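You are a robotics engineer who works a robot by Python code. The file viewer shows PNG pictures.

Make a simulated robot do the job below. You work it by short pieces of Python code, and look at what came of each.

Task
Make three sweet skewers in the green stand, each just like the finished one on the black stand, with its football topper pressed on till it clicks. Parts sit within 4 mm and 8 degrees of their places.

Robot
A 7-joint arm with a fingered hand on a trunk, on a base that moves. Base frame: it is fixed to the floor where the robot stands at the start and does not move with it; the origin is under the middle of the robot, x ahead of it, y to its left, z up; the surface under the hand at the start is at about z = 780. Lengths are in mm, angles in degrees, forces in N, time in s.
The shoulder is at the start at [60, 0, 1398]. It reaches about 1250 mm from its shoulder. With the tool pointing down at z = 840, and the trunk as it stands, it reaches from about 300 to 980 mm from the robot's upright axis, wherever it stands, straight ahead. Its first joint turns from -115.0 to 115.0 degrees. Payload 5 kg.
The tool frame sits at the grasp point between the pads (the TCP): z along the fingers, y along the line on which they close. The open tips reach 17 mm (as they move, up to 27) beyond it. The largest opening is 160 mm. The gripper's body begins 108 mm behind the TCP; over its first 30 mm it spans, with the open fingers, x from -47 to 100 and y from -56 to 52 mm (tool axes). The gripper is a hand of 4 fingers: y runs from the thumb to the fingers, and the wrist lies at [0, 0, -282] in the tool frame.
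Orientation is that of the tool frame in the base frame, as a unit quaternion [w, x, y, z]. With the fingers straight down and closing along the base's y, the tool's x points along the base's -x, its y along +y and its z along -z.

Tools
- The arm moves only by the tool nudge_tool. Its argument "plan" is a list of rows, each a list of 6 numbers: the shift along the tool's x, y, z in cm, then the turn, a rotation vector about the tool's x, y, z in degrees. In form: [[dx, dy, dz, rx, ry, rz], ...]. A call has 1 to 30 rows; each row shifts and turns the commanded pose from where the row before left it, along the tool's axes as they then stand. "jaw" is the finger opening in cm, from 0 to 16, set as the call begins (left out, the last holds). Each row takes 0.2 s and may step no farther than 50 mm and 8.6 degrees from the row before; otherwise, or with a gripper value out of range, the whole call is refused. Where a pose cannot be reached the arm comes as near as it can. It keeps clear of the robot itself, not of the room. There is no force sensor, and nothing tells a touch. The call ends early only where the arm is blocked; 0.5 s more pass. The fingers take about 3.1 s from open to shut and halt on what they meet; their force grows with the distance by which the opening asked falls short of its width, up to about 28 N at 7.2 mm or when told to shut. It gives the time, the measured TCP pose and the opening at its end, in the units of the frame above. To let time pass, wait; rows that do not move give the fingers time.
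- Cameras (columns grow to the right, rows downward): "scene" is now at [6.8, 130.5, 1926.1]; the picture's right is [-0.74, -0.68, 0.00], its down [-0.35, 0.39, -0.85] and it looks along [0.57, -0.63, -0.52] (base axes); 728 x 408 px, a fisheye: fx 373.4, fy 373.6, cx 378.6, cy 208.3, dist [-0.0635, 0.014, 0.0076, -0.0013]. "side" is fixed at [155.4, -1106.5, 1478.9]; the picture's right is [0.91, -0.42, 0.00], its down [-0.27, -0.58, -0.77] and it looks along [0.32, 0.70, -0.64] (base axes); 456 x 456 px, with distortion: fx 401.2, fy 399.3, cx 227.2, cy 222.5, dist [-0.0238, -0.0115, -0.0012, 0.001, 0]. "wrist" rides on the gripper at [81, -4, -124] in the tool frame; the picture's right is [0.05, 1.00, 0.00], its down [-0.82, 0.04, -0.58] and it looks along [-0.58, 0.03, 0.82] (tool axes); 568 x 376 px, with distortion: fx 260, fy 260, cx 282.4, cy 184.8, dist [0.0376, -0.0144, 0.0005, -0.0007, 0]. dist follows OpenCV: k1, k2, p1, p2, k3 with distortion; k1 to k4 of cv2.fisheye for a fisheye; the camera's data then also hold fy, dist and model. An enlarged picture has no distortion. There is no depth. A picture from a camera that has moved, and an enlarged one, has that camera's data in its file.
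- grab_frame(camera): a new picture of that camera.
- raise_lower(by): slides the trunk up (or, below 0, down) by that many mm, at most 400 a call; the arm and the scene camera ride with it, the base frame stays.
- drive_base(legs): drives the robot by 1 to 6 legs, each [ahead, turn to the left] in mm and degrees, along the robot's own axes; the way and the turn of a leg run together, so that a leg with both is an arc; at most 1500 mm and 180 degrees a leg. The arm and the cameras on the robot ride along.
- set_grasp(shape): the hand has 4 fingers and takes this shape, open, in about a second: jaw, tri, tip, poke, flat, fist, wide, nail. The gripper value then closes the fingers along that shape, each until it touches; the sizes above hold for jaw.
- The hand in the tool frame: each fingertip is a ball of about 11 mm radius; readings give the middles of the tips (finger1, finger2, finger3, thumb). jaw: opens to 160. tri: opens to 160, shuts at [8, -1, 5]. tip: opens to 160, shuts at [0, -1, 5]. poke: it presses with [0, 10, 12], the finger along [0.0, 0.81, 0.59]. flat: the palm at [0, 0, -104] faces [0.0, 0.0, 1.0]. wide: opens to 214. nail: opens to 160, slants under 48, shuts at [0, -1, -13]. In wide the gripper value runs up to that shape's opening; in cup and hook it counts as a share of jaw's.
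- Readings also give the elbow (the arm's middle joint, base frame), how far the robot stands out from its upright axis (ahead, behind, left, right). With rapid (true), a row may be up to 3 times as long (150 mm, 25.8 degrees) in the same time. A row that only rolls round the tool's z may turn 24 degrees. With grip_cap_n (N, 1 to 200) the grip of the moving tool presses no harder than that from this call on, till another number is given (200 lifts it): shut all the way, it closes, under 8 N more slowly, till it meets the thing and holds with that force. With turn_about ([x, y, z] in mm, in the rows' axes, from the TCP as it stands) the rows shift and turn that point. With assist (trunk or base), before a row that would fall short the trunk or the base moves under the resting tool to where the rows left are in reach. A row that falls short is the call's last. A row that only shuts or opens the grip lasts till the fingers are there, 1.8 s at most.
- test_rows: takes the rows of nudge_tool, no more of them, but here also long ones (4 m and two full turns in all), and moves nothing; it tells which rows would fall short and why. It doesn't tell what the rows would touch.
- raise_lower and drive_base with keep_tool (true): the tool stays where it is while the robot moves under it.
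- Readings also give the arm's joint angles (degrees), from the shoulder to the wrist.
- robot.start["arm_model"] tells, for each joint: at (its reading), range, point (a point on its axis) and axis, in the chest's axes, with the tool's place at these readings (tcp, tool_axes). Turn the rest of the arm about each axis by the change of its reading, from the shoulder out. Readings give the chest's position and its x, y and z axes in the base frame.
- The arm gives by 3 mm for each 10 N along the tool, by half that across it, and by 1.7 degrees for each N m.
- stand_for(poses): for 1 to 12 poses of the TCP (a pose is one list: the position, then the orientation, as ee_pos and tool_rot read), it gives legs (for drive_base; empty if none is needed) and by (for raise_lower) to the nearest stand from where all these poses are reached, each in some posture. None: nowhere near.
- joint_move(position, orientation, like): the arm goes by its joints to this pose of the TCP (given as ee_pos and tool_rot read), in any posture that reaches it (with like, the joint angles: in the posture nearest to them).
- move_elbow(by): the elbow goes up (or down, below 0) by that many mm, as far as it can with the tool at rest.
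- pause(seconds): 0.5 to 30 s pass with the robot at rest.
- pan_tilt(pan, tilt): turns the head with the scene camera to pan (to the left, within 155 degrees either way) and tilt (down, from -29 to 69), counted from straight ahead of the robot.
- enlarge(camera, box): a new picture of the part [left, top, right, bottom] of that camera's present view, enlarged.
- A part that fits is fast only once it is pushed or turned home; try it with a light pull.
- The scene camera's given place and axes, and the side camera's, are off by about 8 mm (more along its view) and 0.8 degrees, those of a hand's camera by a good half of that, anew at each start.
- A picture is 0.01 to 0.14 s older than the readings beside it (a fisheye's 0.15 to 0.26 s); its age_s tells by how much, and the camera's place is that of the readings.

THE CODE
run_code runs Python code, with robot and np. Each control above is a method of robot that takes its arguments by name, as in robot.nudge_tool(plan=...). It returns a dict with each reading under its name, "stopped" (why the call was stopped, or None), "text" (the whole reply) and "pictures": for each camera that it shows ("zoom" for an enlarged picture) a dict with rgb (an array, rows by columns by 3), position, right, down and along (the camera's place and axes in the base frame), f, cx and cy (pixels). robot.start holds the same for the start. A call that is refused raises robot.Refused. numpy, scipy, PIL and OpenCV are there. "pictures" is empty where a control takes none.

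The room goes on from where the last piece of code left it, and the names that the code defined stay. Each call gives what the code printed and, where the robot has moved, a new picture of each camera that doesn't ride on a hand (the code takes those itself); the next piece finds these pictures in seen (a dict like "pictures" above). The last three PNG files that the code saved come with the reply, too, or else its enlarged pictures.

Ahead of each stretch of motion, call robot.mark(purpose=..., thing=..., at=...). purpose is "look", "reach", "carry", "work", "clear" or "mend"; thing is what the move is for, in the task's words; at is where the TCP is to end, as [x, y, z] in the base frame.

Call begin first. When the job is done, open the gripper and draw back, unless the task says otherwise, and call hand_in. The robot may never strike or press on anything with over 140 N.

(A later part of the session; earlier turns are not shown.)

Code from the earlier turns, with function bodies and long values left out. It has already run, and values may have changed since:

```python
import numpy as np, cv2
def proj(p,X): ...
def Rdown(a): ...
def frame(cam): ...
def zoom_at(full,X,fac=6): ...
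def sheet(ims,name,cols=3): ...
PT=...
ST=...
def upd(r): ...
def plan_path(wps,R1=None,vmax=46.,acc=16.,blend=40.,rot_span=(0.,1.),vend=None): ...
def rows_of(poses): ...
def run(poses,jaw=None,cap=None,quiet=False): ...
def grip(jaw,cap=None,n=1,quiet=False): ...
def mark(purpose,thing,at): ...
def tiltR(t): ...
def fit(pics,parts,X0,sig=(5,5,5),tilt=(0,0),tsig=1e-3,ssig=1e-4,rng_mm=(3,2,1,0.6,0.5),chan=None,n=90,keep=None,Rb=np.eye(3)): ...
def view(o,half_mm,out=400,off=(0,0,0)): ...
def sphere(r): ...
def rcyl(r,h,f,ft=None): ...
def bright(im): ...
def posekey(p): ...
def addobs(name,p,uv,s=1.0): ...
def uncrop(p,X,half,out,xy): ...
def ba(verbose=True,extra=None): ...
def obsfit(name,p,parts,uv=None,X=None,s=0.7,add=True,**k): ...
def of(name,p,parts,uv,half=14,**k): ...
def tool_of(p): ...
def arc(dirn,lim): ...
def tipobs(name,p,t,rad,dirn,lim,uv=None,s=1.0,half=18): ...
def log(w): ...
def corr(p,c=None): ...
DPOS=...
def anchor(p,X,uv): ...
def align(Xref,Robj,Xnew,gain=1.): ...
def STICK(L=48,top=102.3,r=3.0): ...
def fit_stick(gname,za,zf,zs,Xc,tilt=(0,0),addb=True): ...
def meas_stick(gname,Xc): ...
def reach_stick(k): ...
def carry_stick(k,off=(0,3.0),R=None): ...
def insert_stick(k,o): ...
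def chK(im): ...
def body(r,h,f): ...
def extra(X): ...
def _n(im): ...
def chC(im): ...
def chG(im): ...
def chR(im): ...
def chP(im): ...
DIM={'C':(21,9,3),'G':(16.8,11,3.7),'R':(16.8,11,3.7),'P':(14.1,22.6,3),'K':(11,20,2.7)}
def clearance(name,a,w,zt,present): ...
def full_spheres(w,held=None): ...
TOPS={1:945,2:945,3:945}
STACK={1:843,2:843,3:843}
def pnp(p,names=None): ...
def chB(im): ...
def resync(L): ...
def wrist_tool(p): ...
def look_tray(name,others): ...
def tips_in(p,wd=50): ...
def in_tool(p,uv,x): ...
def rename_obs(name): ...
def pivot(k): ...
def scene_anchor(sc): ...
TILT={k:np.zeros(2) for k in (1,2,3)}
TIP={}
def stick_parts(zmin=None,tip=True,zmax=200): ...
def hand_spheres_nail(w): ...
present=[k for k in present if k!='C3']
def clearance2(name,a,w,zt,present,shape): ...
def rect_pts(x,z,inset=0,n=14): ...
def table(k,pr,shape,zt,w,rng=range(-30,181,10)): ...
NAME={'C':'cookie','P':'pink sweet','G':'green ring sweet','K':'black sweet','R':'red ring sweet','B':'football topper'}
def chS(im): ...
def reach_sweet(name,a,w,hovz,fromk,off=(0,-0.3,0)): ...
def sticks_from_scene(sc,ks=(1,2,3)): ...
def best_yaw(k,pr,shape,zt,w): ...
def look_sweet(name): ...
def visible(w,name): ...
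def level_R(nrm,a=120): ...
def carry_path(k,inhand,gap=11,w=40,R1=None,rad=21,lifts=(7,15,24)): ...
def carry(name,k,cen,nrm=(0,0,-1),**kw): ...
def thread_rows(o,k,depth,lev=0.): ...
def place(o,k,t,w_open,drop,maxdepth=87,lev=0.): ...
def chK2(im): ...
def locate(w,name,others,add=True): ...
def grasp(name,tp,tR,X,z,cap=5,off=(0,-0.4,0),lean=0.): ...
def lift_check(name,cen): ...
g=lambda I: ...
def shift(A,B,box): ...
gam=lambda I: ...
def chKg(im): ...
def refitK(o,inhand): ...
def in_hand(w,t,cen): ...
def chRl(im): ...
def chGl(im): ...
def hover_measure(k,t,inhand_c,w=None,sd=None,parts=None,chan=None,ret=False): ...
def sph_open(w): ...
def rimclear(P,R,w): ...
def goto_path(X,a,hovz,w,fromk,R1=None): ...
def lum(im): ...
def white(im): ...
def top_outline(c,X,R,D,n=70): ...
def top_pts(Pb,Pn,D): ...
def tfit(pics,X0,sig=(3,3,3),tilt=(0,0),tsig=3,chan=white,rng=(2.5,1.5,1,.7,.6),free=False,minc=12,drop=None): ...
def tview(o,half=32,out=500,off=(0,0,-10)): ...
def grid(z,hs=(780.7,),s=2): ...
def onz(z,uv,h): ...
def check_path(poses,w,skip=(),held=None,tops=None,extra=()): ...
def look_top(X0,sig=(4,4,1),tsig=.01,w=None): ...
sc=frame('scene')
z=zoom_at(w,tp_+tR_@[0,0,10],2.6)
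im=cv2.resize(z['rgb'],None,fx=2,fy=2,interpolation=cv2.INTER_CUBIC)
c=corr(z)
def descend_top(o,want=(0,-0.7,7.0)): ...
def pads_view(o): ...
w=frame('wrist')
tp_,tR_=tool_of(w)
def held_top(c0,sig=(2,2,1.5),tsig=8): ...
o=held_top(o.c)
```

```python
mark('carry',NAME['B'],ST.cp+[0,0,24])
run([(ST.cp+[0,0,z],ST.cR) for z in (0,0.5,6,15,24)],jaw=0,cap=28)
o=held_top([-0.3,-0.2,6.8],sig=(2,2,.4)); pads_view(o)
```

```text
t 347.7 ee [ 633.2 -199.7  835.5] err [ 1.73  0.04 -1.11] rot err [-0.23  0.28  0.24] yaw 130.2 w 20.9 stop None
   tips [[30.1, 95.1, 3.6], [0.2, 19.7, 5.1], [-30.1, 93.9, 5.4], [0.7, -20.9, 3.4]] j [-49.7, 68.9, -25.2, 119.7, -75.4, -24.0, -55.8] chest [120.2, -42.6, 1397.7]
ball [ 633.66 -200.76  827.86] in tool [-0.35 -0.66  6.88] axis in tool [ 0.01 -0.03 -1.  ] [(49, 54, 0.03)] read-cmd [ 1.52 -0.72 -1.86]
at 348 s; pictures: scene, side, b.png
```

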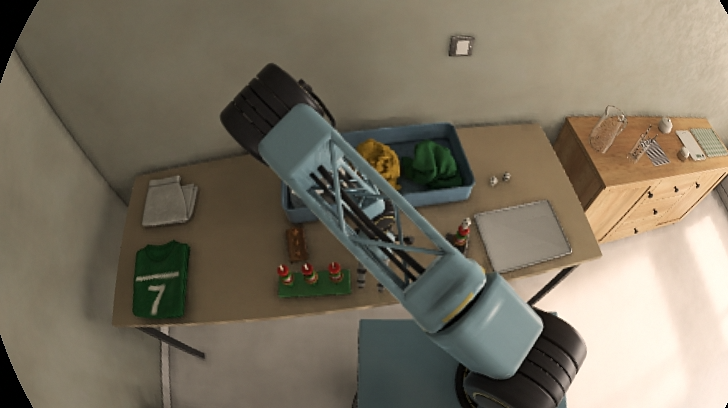

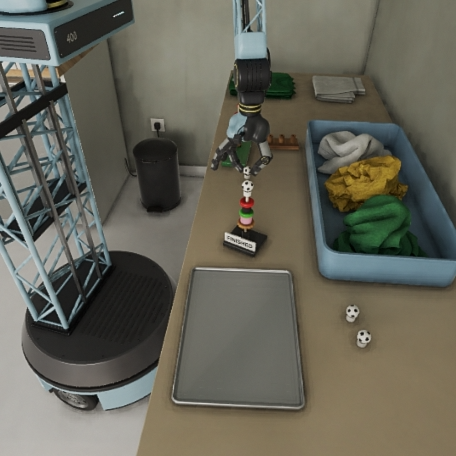

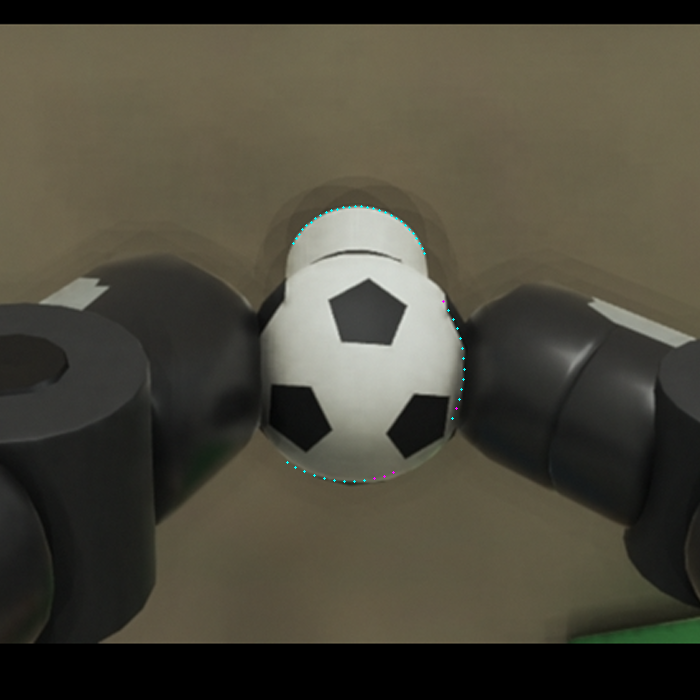

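```python
def top_path(k,low,gap=9,extra=(),lifts=(),R1=None):
    R1=Rdown(120) if R1 is None else R1
    tgt=TIP[k]+[0,0,gap]-R1@np.array(low,float)-[0.7,1.3,-1.6]; keep=ST.cp.copy()
    lift=[(keep+[0,0,z],ST.cR) for z in lifts]; p0=lift[-1][0] if lift else keep
    u=(tgt[:2]-p0[:2]); L=np.linalg.norm(u); u/=L
    for zc in (1015,1030,1045):
      for d in (130,100,70,40,10,0):
        if d>0.5*L: continue
        ST.cp=p0
        poses=lift+plan_path([np.r_[p0[:2],p0[2]+55],np.r_[p0[:2]+u*d,zc],np.r_[tgt[:2],zc],tgt],R1,blend=[45,110,35],vmax=48,acc=14,vend=9,rot_span=(0.15,0.85))
        ST.cp=keep
        ck=check_path(poses,24,held=(12,31.5),skip=(k,),extra=extra)
        if min(v for n,v in ck.items() if n not in extra)>=17 and min(ck.values())>=8: print(len(poses),'rows; lead',d,zc,ck); return poses,tgt
    raise RuntimeError(str(ck))
def nofingers(tp_,tR_,cy):
    return lambda i,P,uv: (np.abs((P-tp_)@tR_[:,1]-cy)>9.2)&(i==0)
def hover_top(k,c0,n0=(0,0,-1)):
    w=frame('wrist'); sd=frame('side'); DPOS.pop(posekey(w),None)
    tp_,tR_=tool_of(w); X0=tp_+tR_@np.array(c0,float)
    zs=zoom_at(sd,TIP[k]-[0,0,5]); zmin=STACK[k]-pivot(k)[2]+4
    za=zoom_at(w,np.r_[PT['g%d'%k][:2],STACK[k]],3.5); zb=zoom_at(w,X0-[0,0,8],3.2); ST.last=(w,zs,za,zb)
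    s=fit([zs,ST.zc],[stick_parts(zmin=zmin),stick_parts(zmin=zmin,tip=False)],pivot(k),sig=(.4,.4,.3),tilt=TILT[k],tsig=2,chan=bright,n=160,rng_mm=(3,2,1.2,.8,.6))
    tip=s.X+s.R@[0,0,137.9]; print('stick tilt',s.tilt,'tip',tip,'vs head',tip-TIP[k],s.stat)
    Xi=s.X+s.R@[0,0,909.6-s.X[2]]
    i1=fit([ST.zc,zs],body(*DIM['R']),Xi,sig=(2,2,1),tilt=s.tilt,chan=chRl,n=160,rng_mm=(2,1.2,.8,.6))
    i2=fit([za],body(*DIM['R']),i1.X,sig=(3,3,1),tilt=s.tilt,chan=chRl,rng_mm=(3.5,2.5,1.5,1,.6),n=160)
    sh=i1.X-i2.X; print('ring off axis',i1.X-Xi,i1.stat,i2.stat,'wrist shift',sh)
    DPOS[posekey(w)]=sh
    o=tfit([zb,zs],X0+sh,sig=(2,2,1.5),tsig=5,rng=(3,2,1.3,.9,.6),drop=nofingers(tp_+sh,tR_,c0[1]))
    o.tip=tip; o.stick=s; o.ring=i1.X; o.c=tR_.T@(o.X-tp_-sh); o.n=tR_.T@o.R[:,2]
    print('ball',o.X,'in tool',o.c,'axis',o.n,'tilt',o.tilt,o.stat,'socket-tip',o.low-tip,' true-cmd',tp_+sh-ST.cp)
    sheet(tview(o,34,500,off=(0,0,-16))+view(s,30,500,s.R@[0,0,130])[:1]+view(i2,30,500)+view(i1,30,500),'a.png',3)
    return o
poses,tgt=top_path(3,[-0.3,0.1,31.3]); mark('carry',NAME['B'],tgt); run(poses); present.remove('B1')
o=hover_top(3,[-0.3,0.1,6.8])
```

```text
12 rows; lead 100 1015 {'sample': 150, 'bstand': 170, 'stick1': 20, 'stack1': 17, 'stick2': 32, 'stack2': 54, 'bin': 117}
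t 350.4 ee [737.7  62.7 983.1] err [-1.66  0.76 -3.72] rot err [-0.28  0.16  0.02] yaw 120.0 w 20.5 stop None
   tips [[30.1, 95.1, 3.6], [0.2, 19.7, 5.1], [-30.1, 93.9, 5.4], [0.7, -20.9, 3.4]] j [-83.7, 57.6, -37.5, 112.7, -115.3, -34.3, 21.6] chest [120.4, -42.3, 1397.8]
stick tilt [-0.7   0.53] tip [740.17  63.66 944.67] vs head [-0.1   0.19 -0.26] [(48, 58, 0.26), (22, 22, 0.17)]
ring off axis [-0.22  0.5  -0.2 ] [(151, 160, 0.44), (145, 160, 0.34)] [(132, 160, 0.17)] wrist shift [ 1.16  2.14 -1.87]
ball [739.11  62.47 977.84] in tool [ 1.2  -0.17  4.32] axis [ 0.03 -0.   -1.  ] tilt [-1.17 -0.74] [(34, 34, 0.02), (82, 84, 0.1)] socket-tip [-0.56 -0.88  8.68]  true-cmd [ 0.71  1.29 -4.66]
at 350 s; pictures: scene, side, a.png
```

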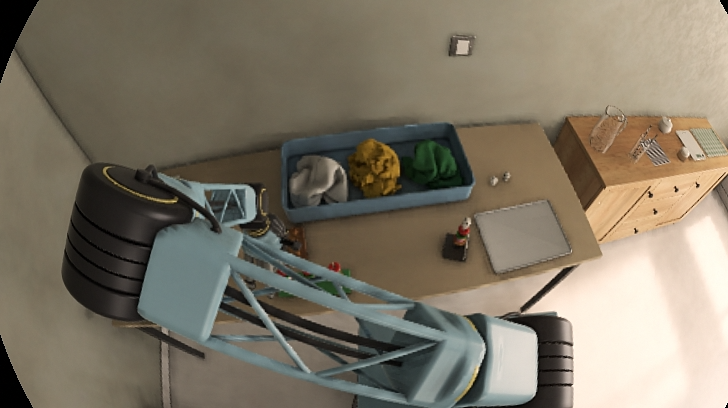

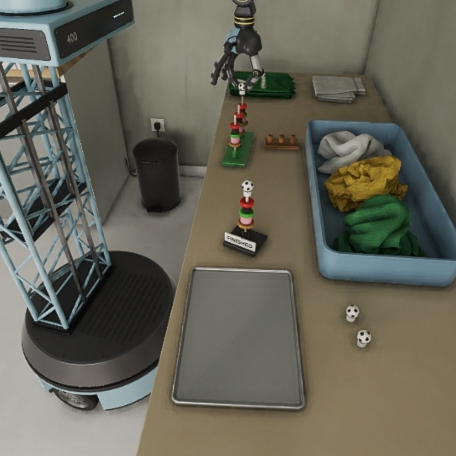

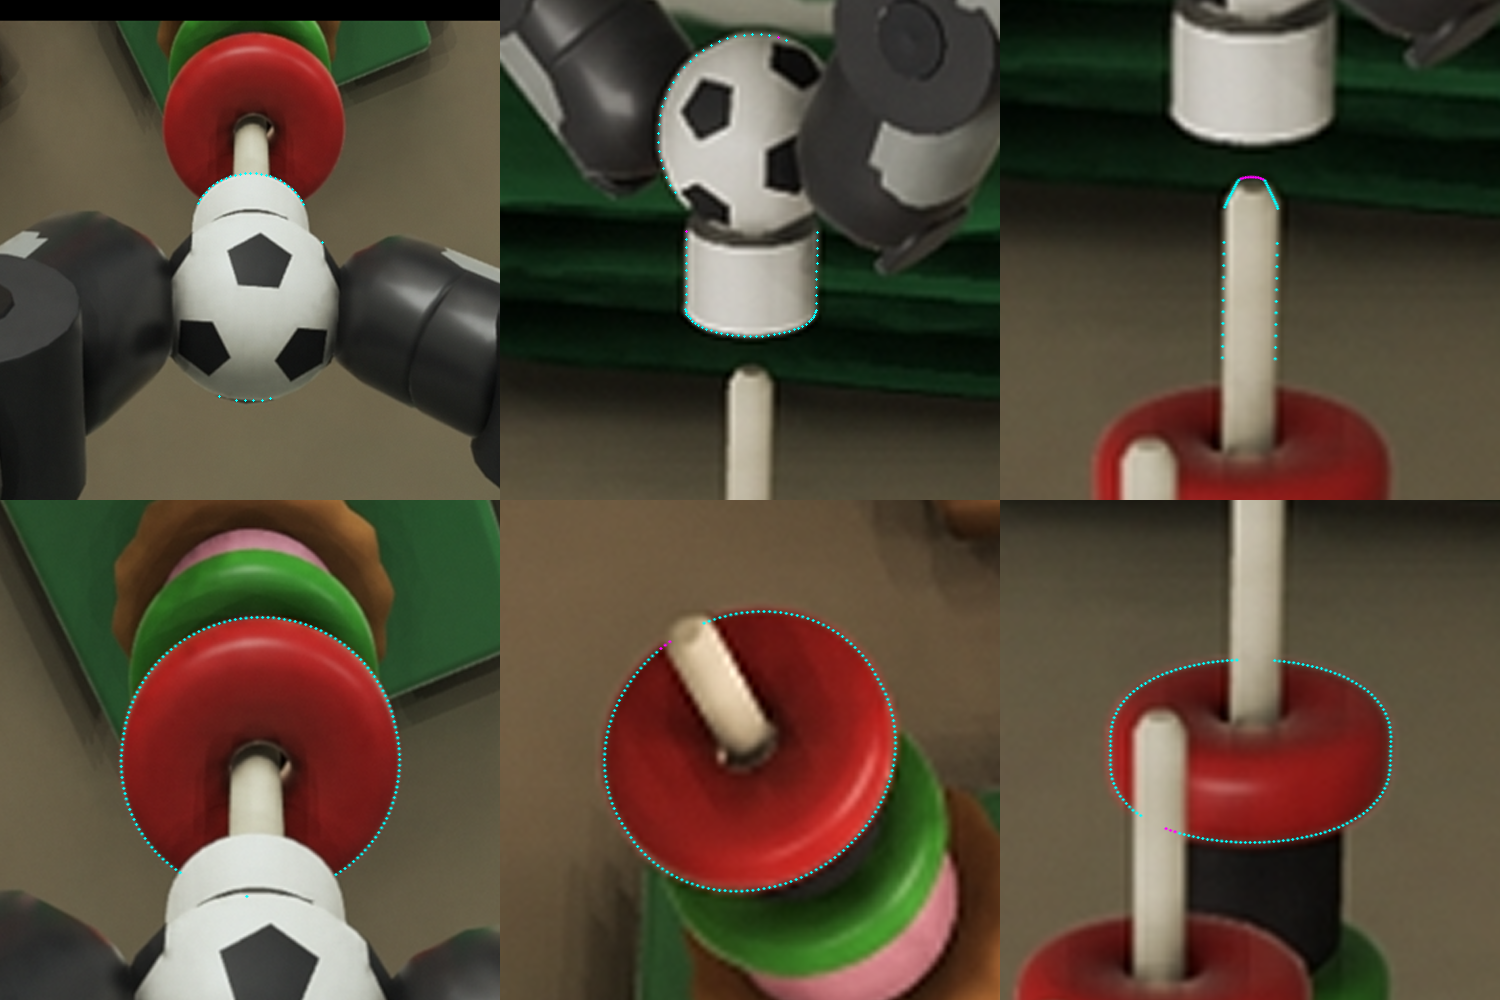

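```python
def side_top(k,Xg,c0=(-0.3,0.1,6.8),fn='a.png'):
    sd=frame('side'); zs=zoom_at(sd,TIP[k]-[0,0,5]); 
    b=tfit([zs],np.array(Xg,float),sig=(.6,.6,4),tsig=3,rng=(5,3,2,1.3,.9,.6)); b=tfit([zs],np.r_[Xg[:2],b.X[2]],sig=(.6,.6,4),tsig=3,rng=(2,1.3,.9,.6))
    f=(909.6-807)/(b.X[2]-807); Xr=np.r_[PT['g%d'%k][:2]+(b.X[:2]-PT['g%d'%k][:2])*f,909.6]+np.r_[RO[k],0]
    r=fit([zs],body(*DIM['R']),Xr,sig=(.5,.5,4),chan=chRl,n=160,rng_mm=(5,3,2,1.2,.8,.6))
    w=frame('wrist'); DPOS.pop(posekey(w),None); tp_,tR_=tool_of(w); X0=tp_+tR_@np.array(c0,float); zb=zoom_at(w,X0-[0,0,8],3.2)
    h=tfit([zb],X0,sig=(2,2,.3),tsig=6,rng=(3,2,1.3,.9,.6),drop=nofingers(tp_,tR_,c0[1]))
    print('ball',b.X,'tilt',b.tilt,b.stat,'| ring z %.2f'%r.X[2],r.stat,'| ball-ring %.2f'%(b.X[2]-r.X[2]),'| in tool',tR_.T@(h.X-tp_),tR_.T@h.R[:,2],'| cmd z %.1f read z %.1f'%(ST.cp[2],tp_[2]))
    sheet(tview(b,42,600,off=(0,0,-22))+tview(h,36,600,off=(0,0,-12)),fn,2); b.ring=r.X; return b
RO={3:np.array([-0.22,0.5])}
def slip_on(o,k,depth=6):
    d=o.tip-o.low; ax=np.r_[(PT['g%d'%k][:2]-o.tip[:2])/137.9,-1]
    poses=[(ST.cp+[d[0]*a,d[1]*a,d[2]*c],ST.cR) for a,c in ((0.8,0.25),(1,0.55),(1,0.85))]+[(ST.cp+d+ax*z,ST.cR) for z in (1,3.3,depth)]
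    mark('carry',NAME['B'],poses[-1][0]); run(poses); return o.X+d+ax*depth,ax
o.low=o.tip+np.array([-0.62,-0.78,8.4]); o.X=o.low+[0,0,24.5]
Xg,ax=slip_on(o,3); print('expected',Xg)
b=side_top(3,Xg)
```

```text
t 352.1 ee [740.2  64.1 970.4] err [ 0.14  1.44 -2.02] rot err [-0.36  0.02 -0.09] yaw 119.9 w 20.5 stop None
   tips [[30.1, 95.1, 3.6], [0.2, 19.7, 5.1], [-30.1, 93.9, 5.4], [0.7, -20.9, 3.4]] j [-82.9, 58.8, -36.3, 111.9, -114.1, -33.5, 20.7] chest [120.3, -42.1, 1397.8]
expected [740.24  63.61 963.17]
ball [740.83  63.23 963.83] tilt [-0.71 -0.22] [(81, 86, 0.1)] | ring z 909.61 [(143, 160, 0.21)] | ball-ring 54.22 | in tool [-0.51  0.31  6.79] [-0.    0.02 -1.  ] | cmd z 972.4 read z 970.1
at 352 s; pictures: scene, side, a.png
```

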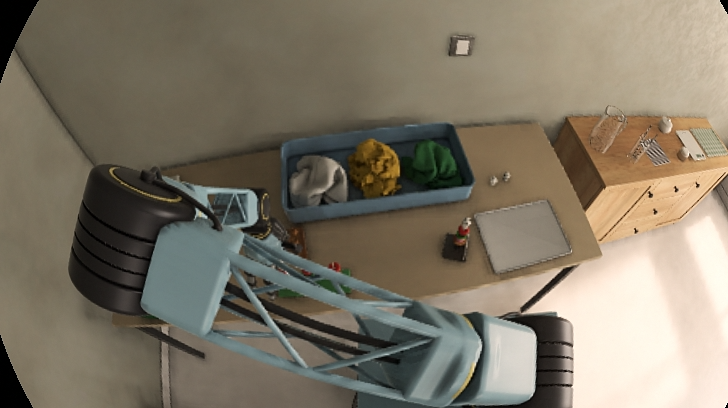

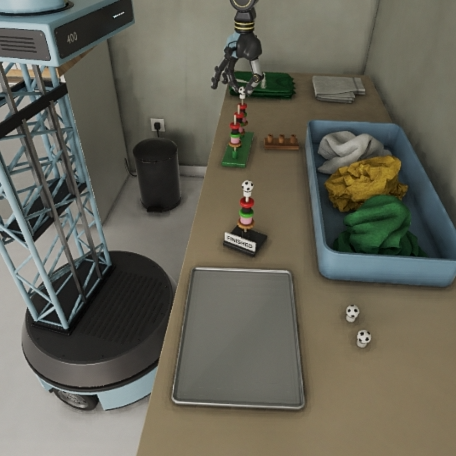

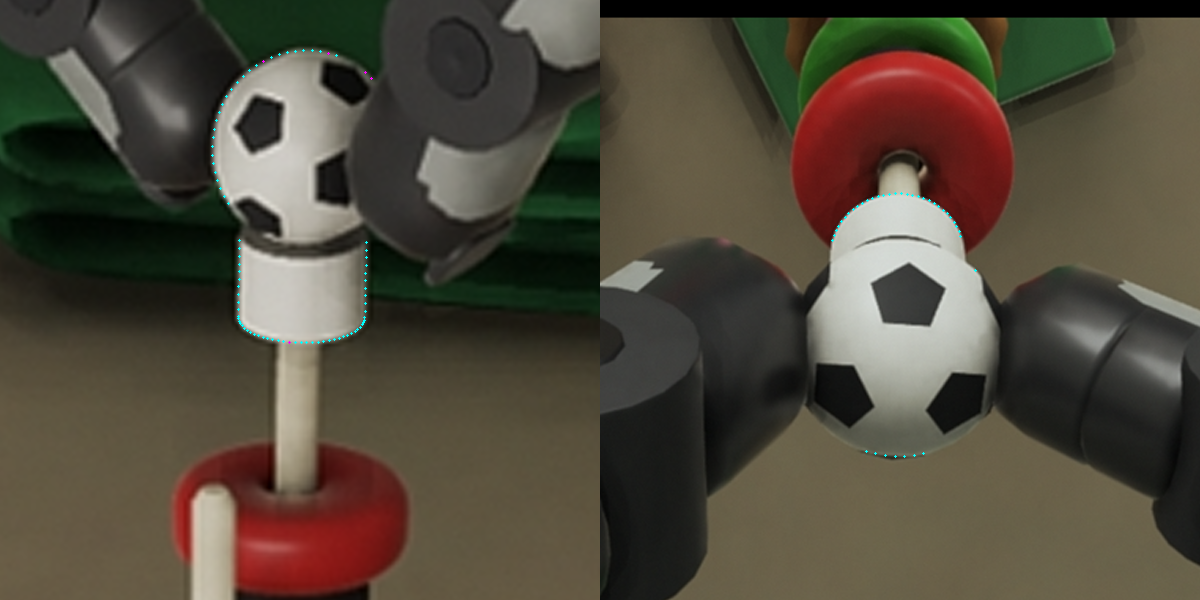

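```python
def press(ax,steps):
    p0=ST.cp.copy(); mark('work',NAME['B'],p0+ax*steps[-1]); run([(p0+ax*z,ST.cR) for z in steps])
press(ax,(3,6,8.5,10.5,12))
b=side_top(3,np.r_[b.X[:2]+ax[:2]*7,958])
```

```text
t 353.2 ee [741.2  62.6 962.5] err [1.   0.05 2.08] rot err [-0.22 -0.06 -0.09] yaw 119.9 w 21.0 stop None
   tips [[30.1, 95.1, 3.6], [0.2, 19.7, 5.1], [-30.1, 93.9, 5.4], [0.7, -20.9, 3.4]] j [-82.4, 59.5, -35.8, 111.5, -113.5, -33.1, 20.3] chest [120.1, -43.7, 1396.7]
ball [741.27  62.89 957.35] tilt [-0.48 -0.72] [(64, 86, 0.11)] | ring z 909.34 [(143, 160, 0.21)] | ball-ring 48.01 | in tool [-0.95  0.57  6.77] [-0.01  0.02 -1.  ] | cmd z 960.4 read z 961.9
at 353 s; pictures: scene, side, a.png
```

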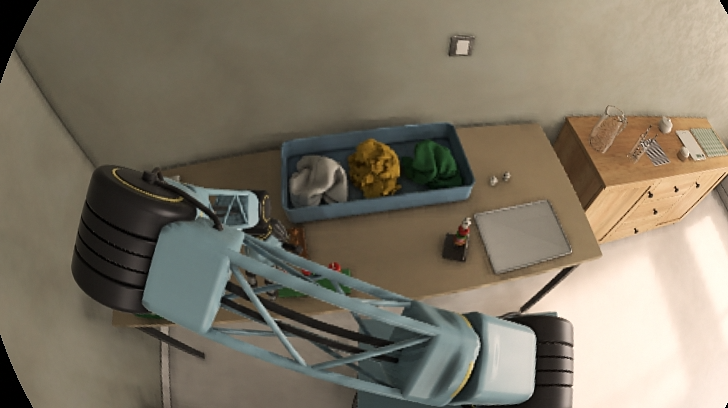

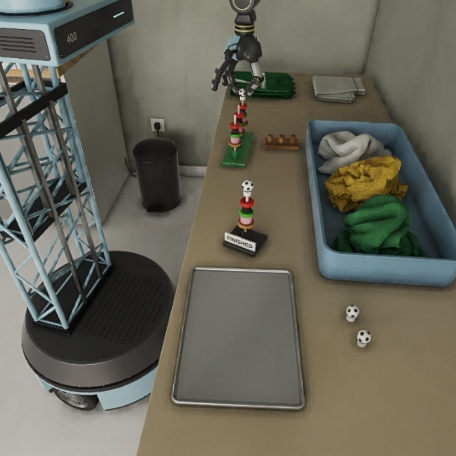

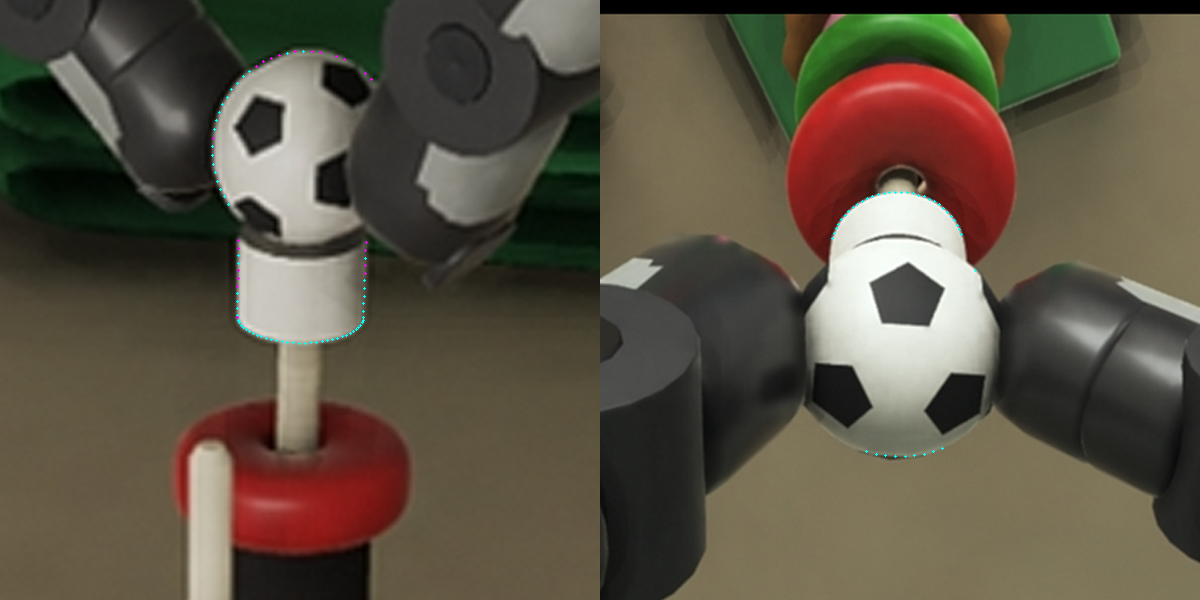

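```python
press(ax,(2.2,4))
b2=side_top(3,np.r_[b.X[:2],957])
```

```text
t 353.9 ee [742.6  61.6 961.6] err [ 2.35 -0.91  5.18] rot err [-0.22 -0.06 -0.09] yaw 119.9 w 21.9 stop None
   tips [[30.1, 95.1, 3.6], [-0.1, 20.0, 5.5], [-30.1, 93.9, 5.4], [-0.3, -22.7, 3.1]] j [-82.3, 59.7, -35.7, 111.4, -113.4, -33.0, 20.1] chest [119.6, -43.8, 1396.7]
ball [742.11  62.43 957.19] tilt [-0.28 -0.82] [(73, 85, 0.09)] | ring z 909.18 [(141, 160, 0.24)] | ball-ring 48.01 | in tool [-1.5   0.76  6.75] [-0.03  0.01 -1.  ] | cmd z 956.4 read z 961.4
at 354 s; pictures: scene, side, a.png
```

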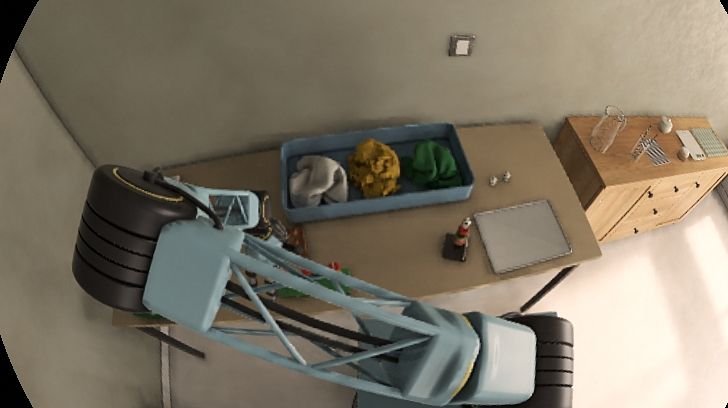

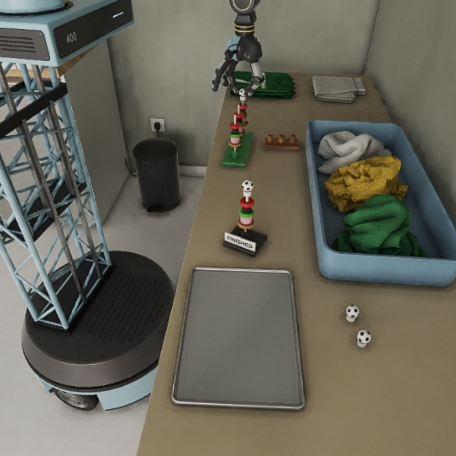

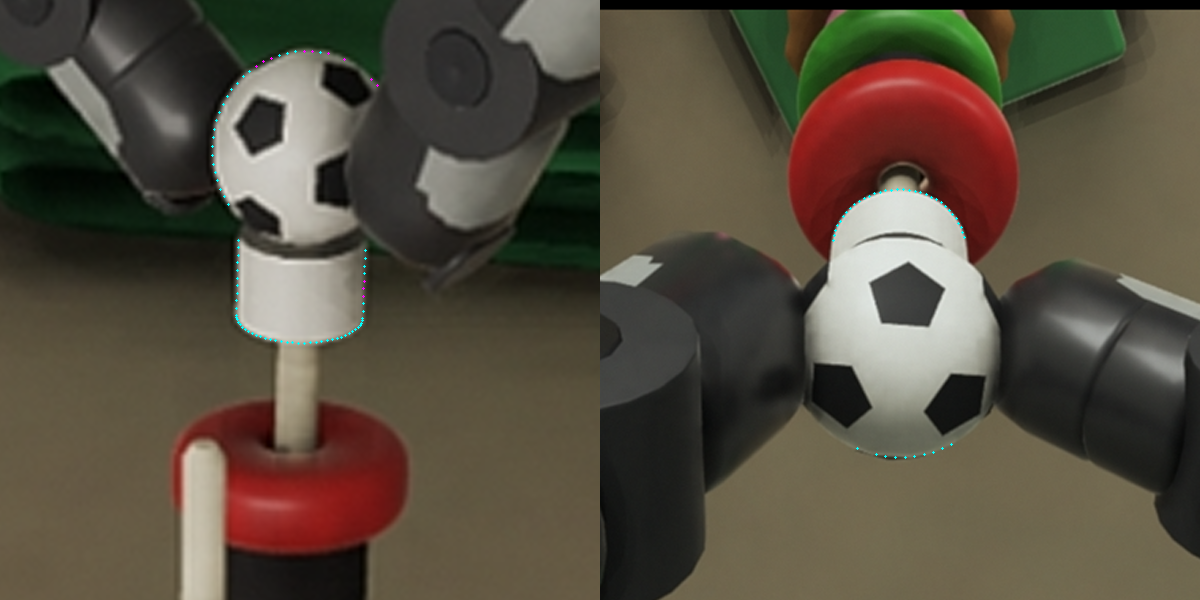

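```python
press(ax,(-5,-9.8,-12,-13.8))
b3=side_top(3,np.r_[740.9,63.2,961.5])
```

```text
t 355.0 ee [741.2  64.2 967.2] err [ 1.12  1.56 -3.02] rot err [-0.25  0.05 -0.09] yaw 119.9 w 21.5 stop None
   tips [[30.1, 95.1, 3.6], [-0.3, 20.0, 5.8], [-30.1, 93.9, 5.4], [-0.3, -22.7, 3.1]] j [-82.8, 59.0, -36.2, 111.8, -113.9, -33.4, 20.6] chest [120.5, -42.8, 1397.3]
ball [741.09  63.02 961.82] tilt [-0.32 -0.51] [(70, 87, 0.1)] | ring z 913.69 [(141, 160, 0.19)] | ball-ring 48.12 | in tool [-0.71  0.34  6.78] [-0.01  0.01 -1.  ] | cmd z 970.2 read z 967.5
at 355 s; pictures: scene, side, a.png
```

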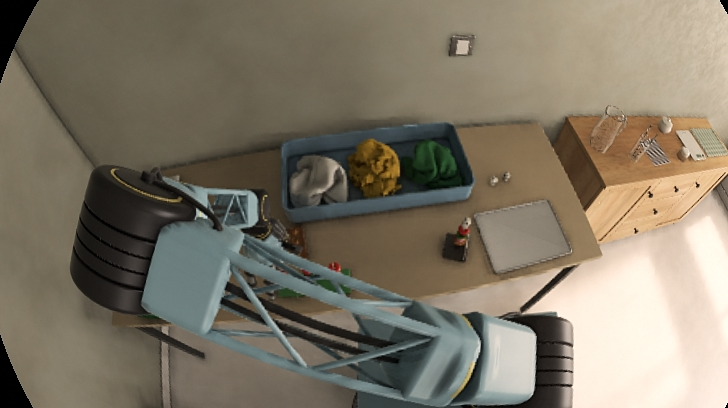

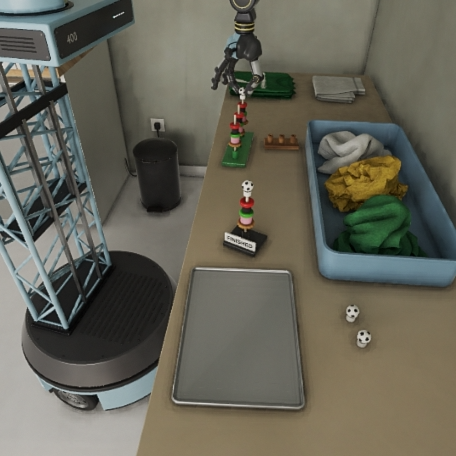

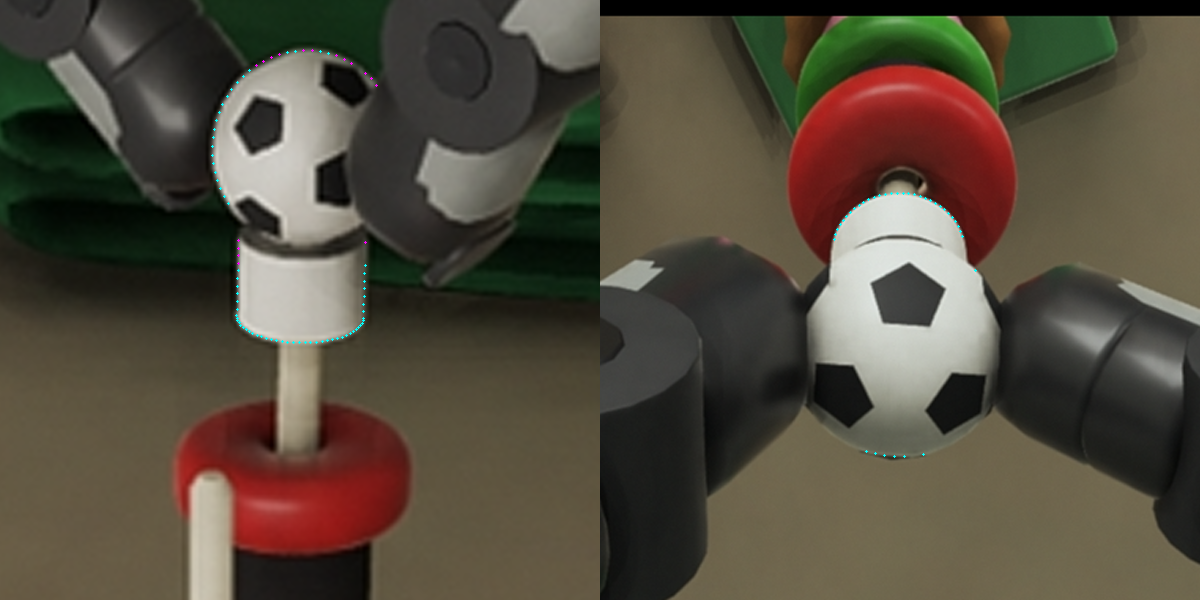

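```python
press(ax,(2.7,4.8))
mark('clear',NAME['B'],ST.cp); grip(39); TOPS[3]=972
b4=side_top(3,np.r_[741,63.1,957.6])
```

```text
t 355.7 ee [741.2  63.6 962.8] err [ 1.06  1.   -2.62] rot err [-0.25  0.05 -0.09] yaw 119.9 w 21.5 stop None
   tips [[30.1, 95.1, 3.6], [-0.3, 20.0, 5.8], [-30.1, 93.9, 5.4], [-0.3, -22.7, 3.1]] j [-82.5, 59.4, -35.9, 111.6, -113.6, -33.1, 20.3] chest [120.4, -42.8, 1397.4]
t 357.4 ee [741.3  63.8 962.6] err [ 1.16  1.2  -2.82] rot err [-0.25  0.05 -0.09] yaw 119.9 w 41.3 stop None
   tips [[29.4, 125.4, -15.0], [-0.4, 30.0, 6.0], [-29.8, 121.3, -11.2], [0.1, -31.9, 4.7]] j [-82.5, 59.4, -35.8, 111.6, -113.6, -33.1, 20.3] chest [120.4, -42.8, 1397.4]
ball [738.15  64.36 957.15] tilt [-0.92  0.68] [(77, 101, 0.09)] | ring z 909.21 [(142, 160, 0.31)] | ball-ring 47.94 | in tool [2.37 2.12 6.84] [ 0.01  0.02 -1.  ] | cmd z 965.4 read z 962.7
at 357 s; pictures: scene, side, a.png
```

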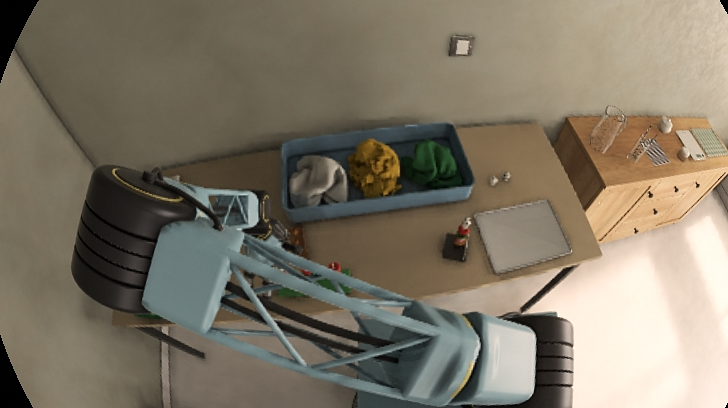

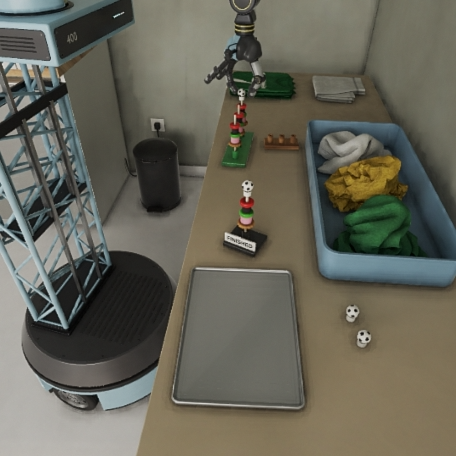

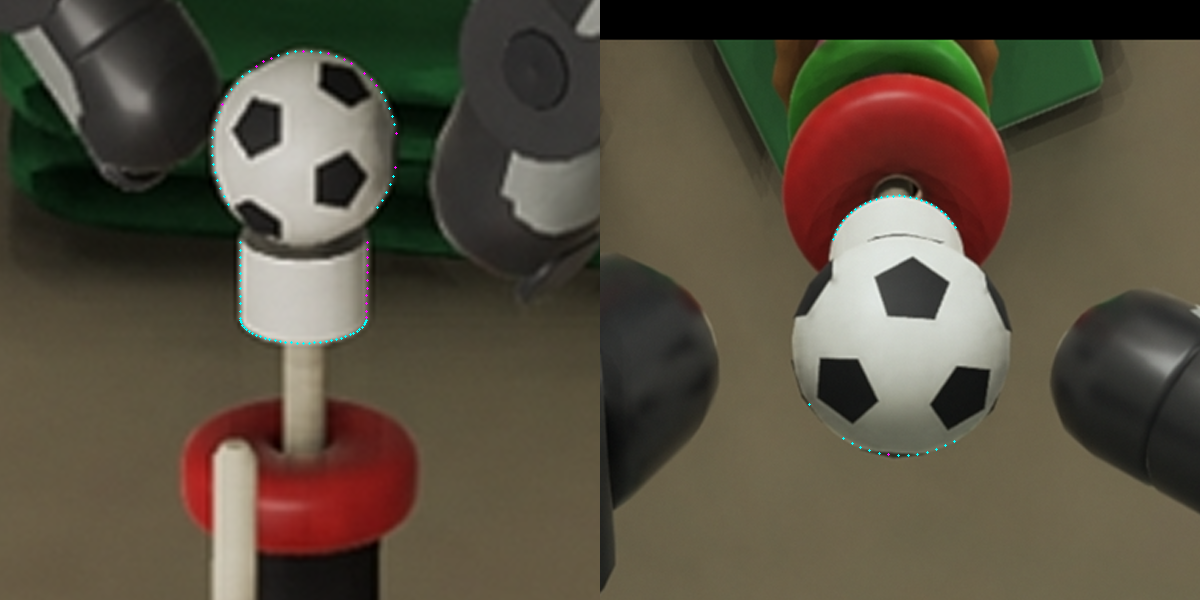

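```python
def goto_top(name,a,fromk,w=39,hovz=840):
    R1=Rdown(a); p0=ST.cp.copy(); hov=np.r_[(PT[name]-R1@np.array([0,-0.5,0]))[:2],hovz]; u=hov[:2]-p0[:2]; u/=np.linalg.norm(u)
    extra=[k for k in present if k!=name]
    for d in (150,120,90,60,30,0):
        for zc in (1020,1035):
            poses=plan_path([np.r_[p0[:2],zc],np.r_[hov[:2]-u*d,zc],np.r_[hov[:2],hovz+60],hov],R1,blend=[28,130,45],vmax=48,acc=14,vend=9,rot_span=(0.17,0.8))
            ck=check_path(poses+[(hov-[0,0,29],R1)],w,skip=(fromk,),extra=extra)
            own=check_path(poses[4:],w)['stick%d'%fromk] if False else 0
            if min(ck['sample'],ck['bstand'],ck['bin'])>=25 and min(ck.values())>=14: print(len(poses),'rows; lead',d,zc,ck); return poses,hov
    raise RuntimeError(str(ck))
poses,hov=goto_top('B2',132,3)
print([np.round(p) for p,R in poses[:7]])
r=robot.test_rows(plan=rows_of(poses+[(hov-[0,0,29],Rdown(132))])); print(r['text'][:400])
```

```text
24 rows; lead 150 1020 {'sample': 48, 'bstand': 129, 'B3': 28, 'stick1': 73, 'stack1': 102, 'stick2': 57, 'stack2': 65, 'bin': 42}
[array([740.,  63., 979.]), array([ 740.,   60., 1006.]), array([ 734.,   26., 1020.]), array([ 727.,  -19., 1020.]), array([ 719.,  -65., 1020.]), array([ 712., -110., 1020.]), array([ 704., -156., 1020.])]
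every row is in reach
fingertips at the last pose, as now bent (base frame): [[503.0, -672.0, 827.0], [589.0, -723.0, 806.0], [550.0, -634.0, 824.0], [631.0, -769.0, 808.0]]
at 357 s; pictures: scene, side
```

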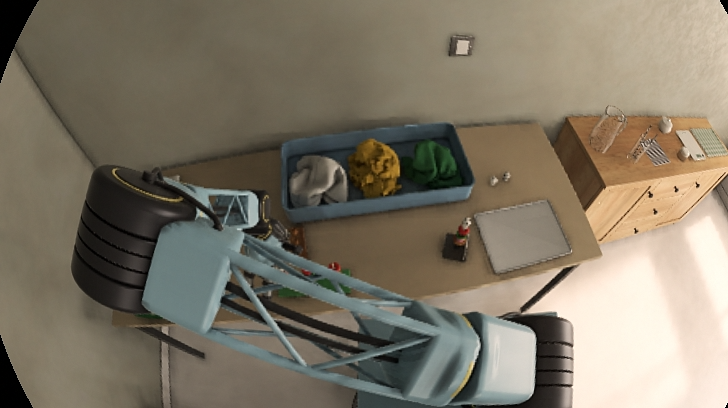

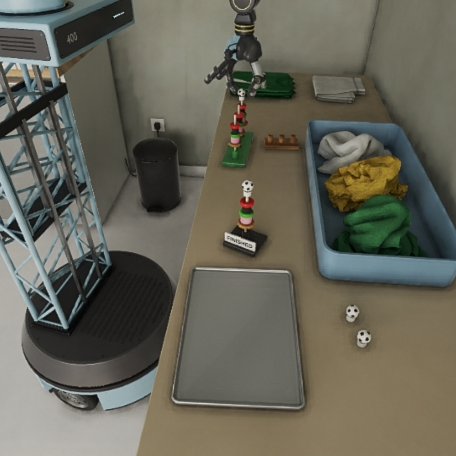

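```python
mark('reach',NAME['B'],hov); run(poses)
o=look_top(PT['B2'],sig=(4,4,2))
sc=frame('scene'); keepT=(dict(TIP),dict(TILT),ST.zc); sheet(sticks_from_scene(sc,ks=(1,2)),'c.png')
```

```text
t 362.7 ee [ 609.9 -744.7  841.7] err [ 2.21 -0.17  1.7 ] rot err [-0.15  0.07  0.2 ] yaw 132.2 w 41.3 stop None
   tips [[29.9, 123.6, -14.0], [-0.4, 30.0, 6.0], [-30.2, 125.5, -15.4], [0.1, -31.9, 4.7]] j [-4.7, 83.8, -39.5, 68.6, -121.1, -47.4, -40.2] chest [120.2, -43.2, 1397.4]
ball [ 606.87 -745.53  805.53] in tool [ 0.87  0.74 36.74] axis in tool [ 0.  0. -1.] [(61, 65, 0.05)] read-cmd [ 0.41 -0.9   2.26]
stick 1 tilt [-1.    1.19] tip [655.51 -59.14 944.83] [(71, 71, 0.2)]
stick 2 tilt [-0.15  1.93] tip [699.47   4.81 944.85] [(69, 69, 0.21)]
at 363 s; pictures: scene, side, b.png, c.png
```

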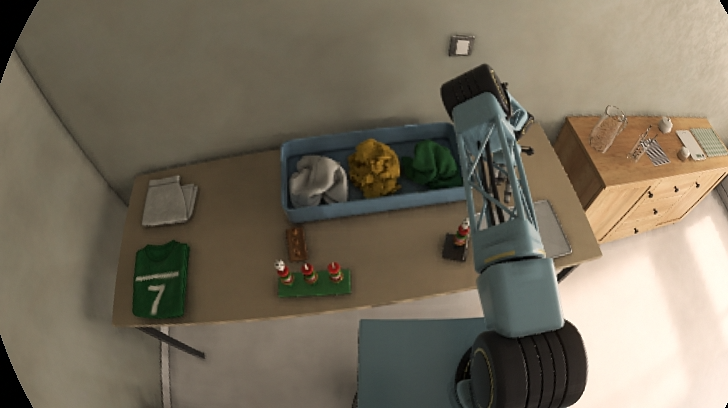

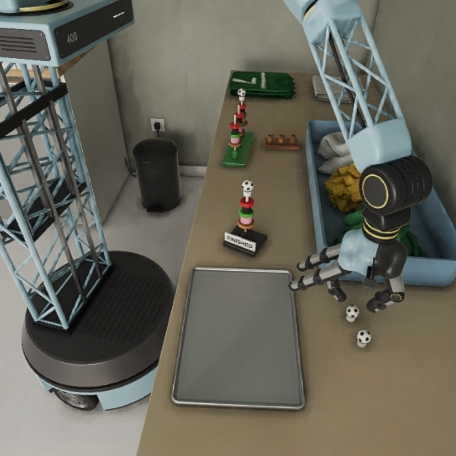

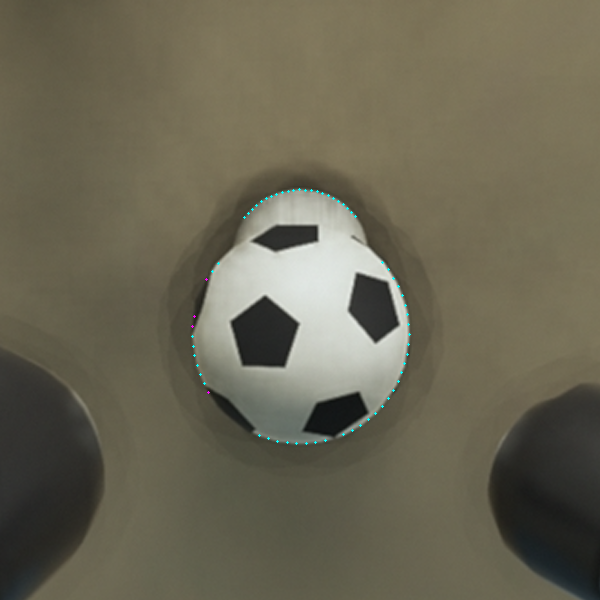

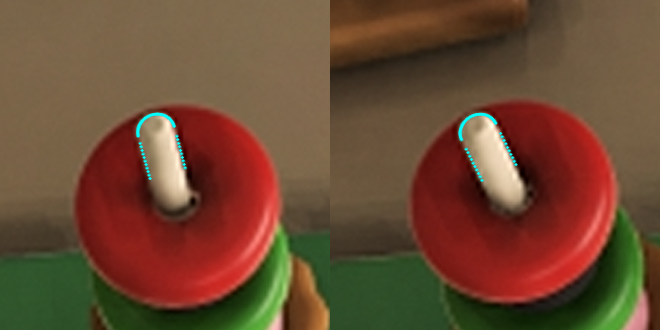

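```python
def pick_top(o):
    descend_top(o,want=(0,-0.3,6.6))
    o=held_top([0,-0.3,6.6],sig=(3,3,1.5),tsig=.01); c=o.c.copy()
    if abs(c[0])>1.3 or abs(c[1]+0.3)>1.2 or abs(c[2]-6.6)>2: pads_view(o); raise RuntimeError('off centre')
    grip(0,cap=7,n=2)
    w=frame('wrist'); DPOS.pop(posekey(w),None); tp_,tR_=tool_of(w); X0=tp_+tR_@c; zb=zoom_at(w,X0-[0,0,8],3.2)
    h=tfit([zb],X0,sig=(2,2,.3),tsig=6,rng=(3,2,1.3,.9,.6),drop=nofingers(tp_,tR_,c[1])); h.c=tR_.T@(h.X-tp_); h.n=tR_.T@h.R[:,2]
    print('gripped: in tool',h.c,'axis',h.n,h.stat); sheet(tview(o,36,500)+tview(h,36,500),'b.png'); return h
h=pick_top(o)
```

```text
t 364.0 ee [ 607.1 -744.8  811.6] err [ 0.83 -0.4   1.74] rot err [-0.3   0.13  0.2 ] yaw 132.2 w 41.3 stop None
   tips [[29.9, 123.6, -14.0], [-0.4, 30.0, 6.0], [-30.2, 125.5, -15.4], [0.1, -31.9, 4.7]] j [-3.9, 86.7, -39.1, 66.0, -120.5, -46.6, -39.7] chest [120.3, -43.2, 1397.4]
ball [ 607.25 -746.11  803.63] in tool [-0.02  0.62  6.54] axis in tool [ 0.  0. -1.] [(67, 72, 0.04)] read-cmd [ 1.4  -2.17  0.31]
t 365.9 ee [ 607.2 -744.9  811.3] err [ 0.93 -0.5   1.44] rot err [-0.3   0.13  0.2 ] yaw 132.2 w 24.6 stop None
   tips [[30.4, 108.6, -2.4], [-0.4, 21.1, 6.0], [-30.6, 107.9, -2.9], [-0.1, -24.0, 3.1]] j [-3.9, 86.7, -39.0, 66.0, -120.4, -46.6, -39.8] chest [120.2, -43.2, 1397.4]
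gripped: in tool [-0.62  0.31  6.53] axis [-0.01  0.   -1.  ] [(44, 45, 0.04)]
at 366 s; pictures: scene, side, b.png
```

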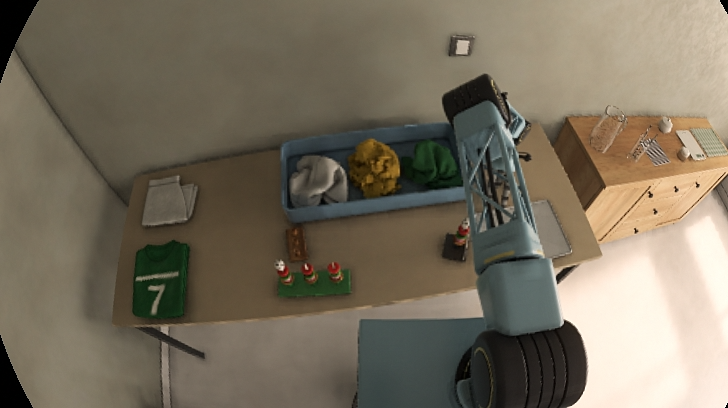

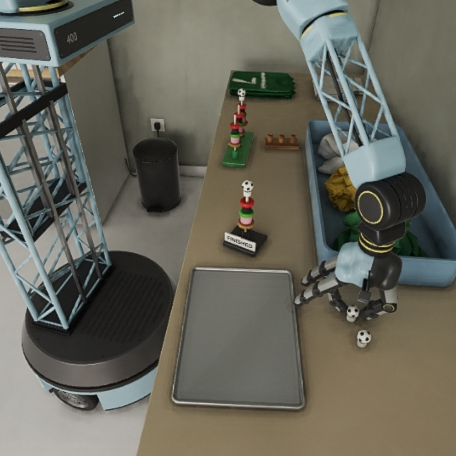

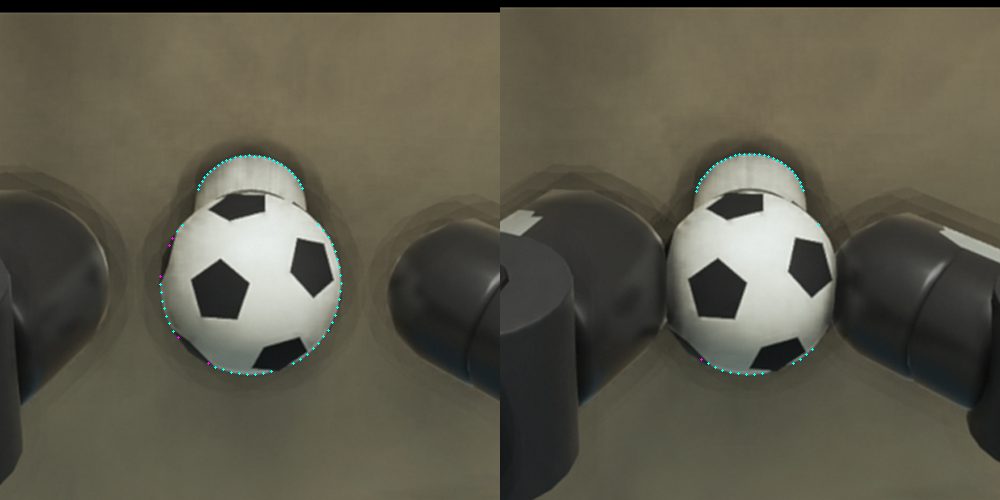

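```python
c0=np.array([-0.3,0.3,6.5])
poses,tgt=top_path(2,c0+[0,0,24.5],gap=9.5,extra=('B3',),lifts=(0.3,5,14,25))
r=robot.test_rows(plan=rows_of(poses)); print(r['text'][:100])
if 'every row' in r['text']:
    mark('carry',NAME['B'],tgt); run(poses,jaw=0,cap=28); present.remove('B2')
    o=hover_top(2,c0)
```

```text
26 rows; lead 130 1015 {'sample': 31, 'bstand': 128, 'B3': 27, 'stick1': 38, 'stack1': 56, 'stick3': 43, 'stack3': 54, 'bin': 41}
every row is in reach
fingertips at the last pose, as now bent (base frame): [[618.0, 82.0, 987.0], 
t 371.6 ee [699.8   4.8 984.7] err [ 1.14  1.7  -2.25] rot err [-0.2   0.3   0.49] yaw 120.5 w 23.0 stop None
   tips [[30.1, 95.3, 3.5], [0.3, 19.5, 5.0], [-29.8, 94.6, 3.7], [-0.9, -22.1, 2.8]] j [-77.9, 54.3, -34.6, 120.0, -110.8, -29.4, 9.4] chest [120.8, -43.6, 1397.4]
stick tilt [-0.36  2.03] tip [699.12   5.   944.19] vs head [-0.35  0.19 -0.67] [(44, 58, 0.28), (20, 20, 0.14)]
ring off axis [ 0.83 -0.27 -0.19] [(151, 160, 0.39), (132, 160, 0.36)] [(134, 160, 0.22)] wrist shift [ 1.89  1.87 -1.87]
ball [699.53   5.05 978.81] in tool [ 1.11 -0.    3.49] axis [ 0.02 -0.01 -1.  ] tilt [-0.45 -0.77] [(38, 41, 0.05), (52, 53, 0.08)] socket-tip [ 0.6   0.38 10.13]  true-cmd [ 1.84  2.52 -4.66]
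at 372 s; pictures: scene, side, a.png
```

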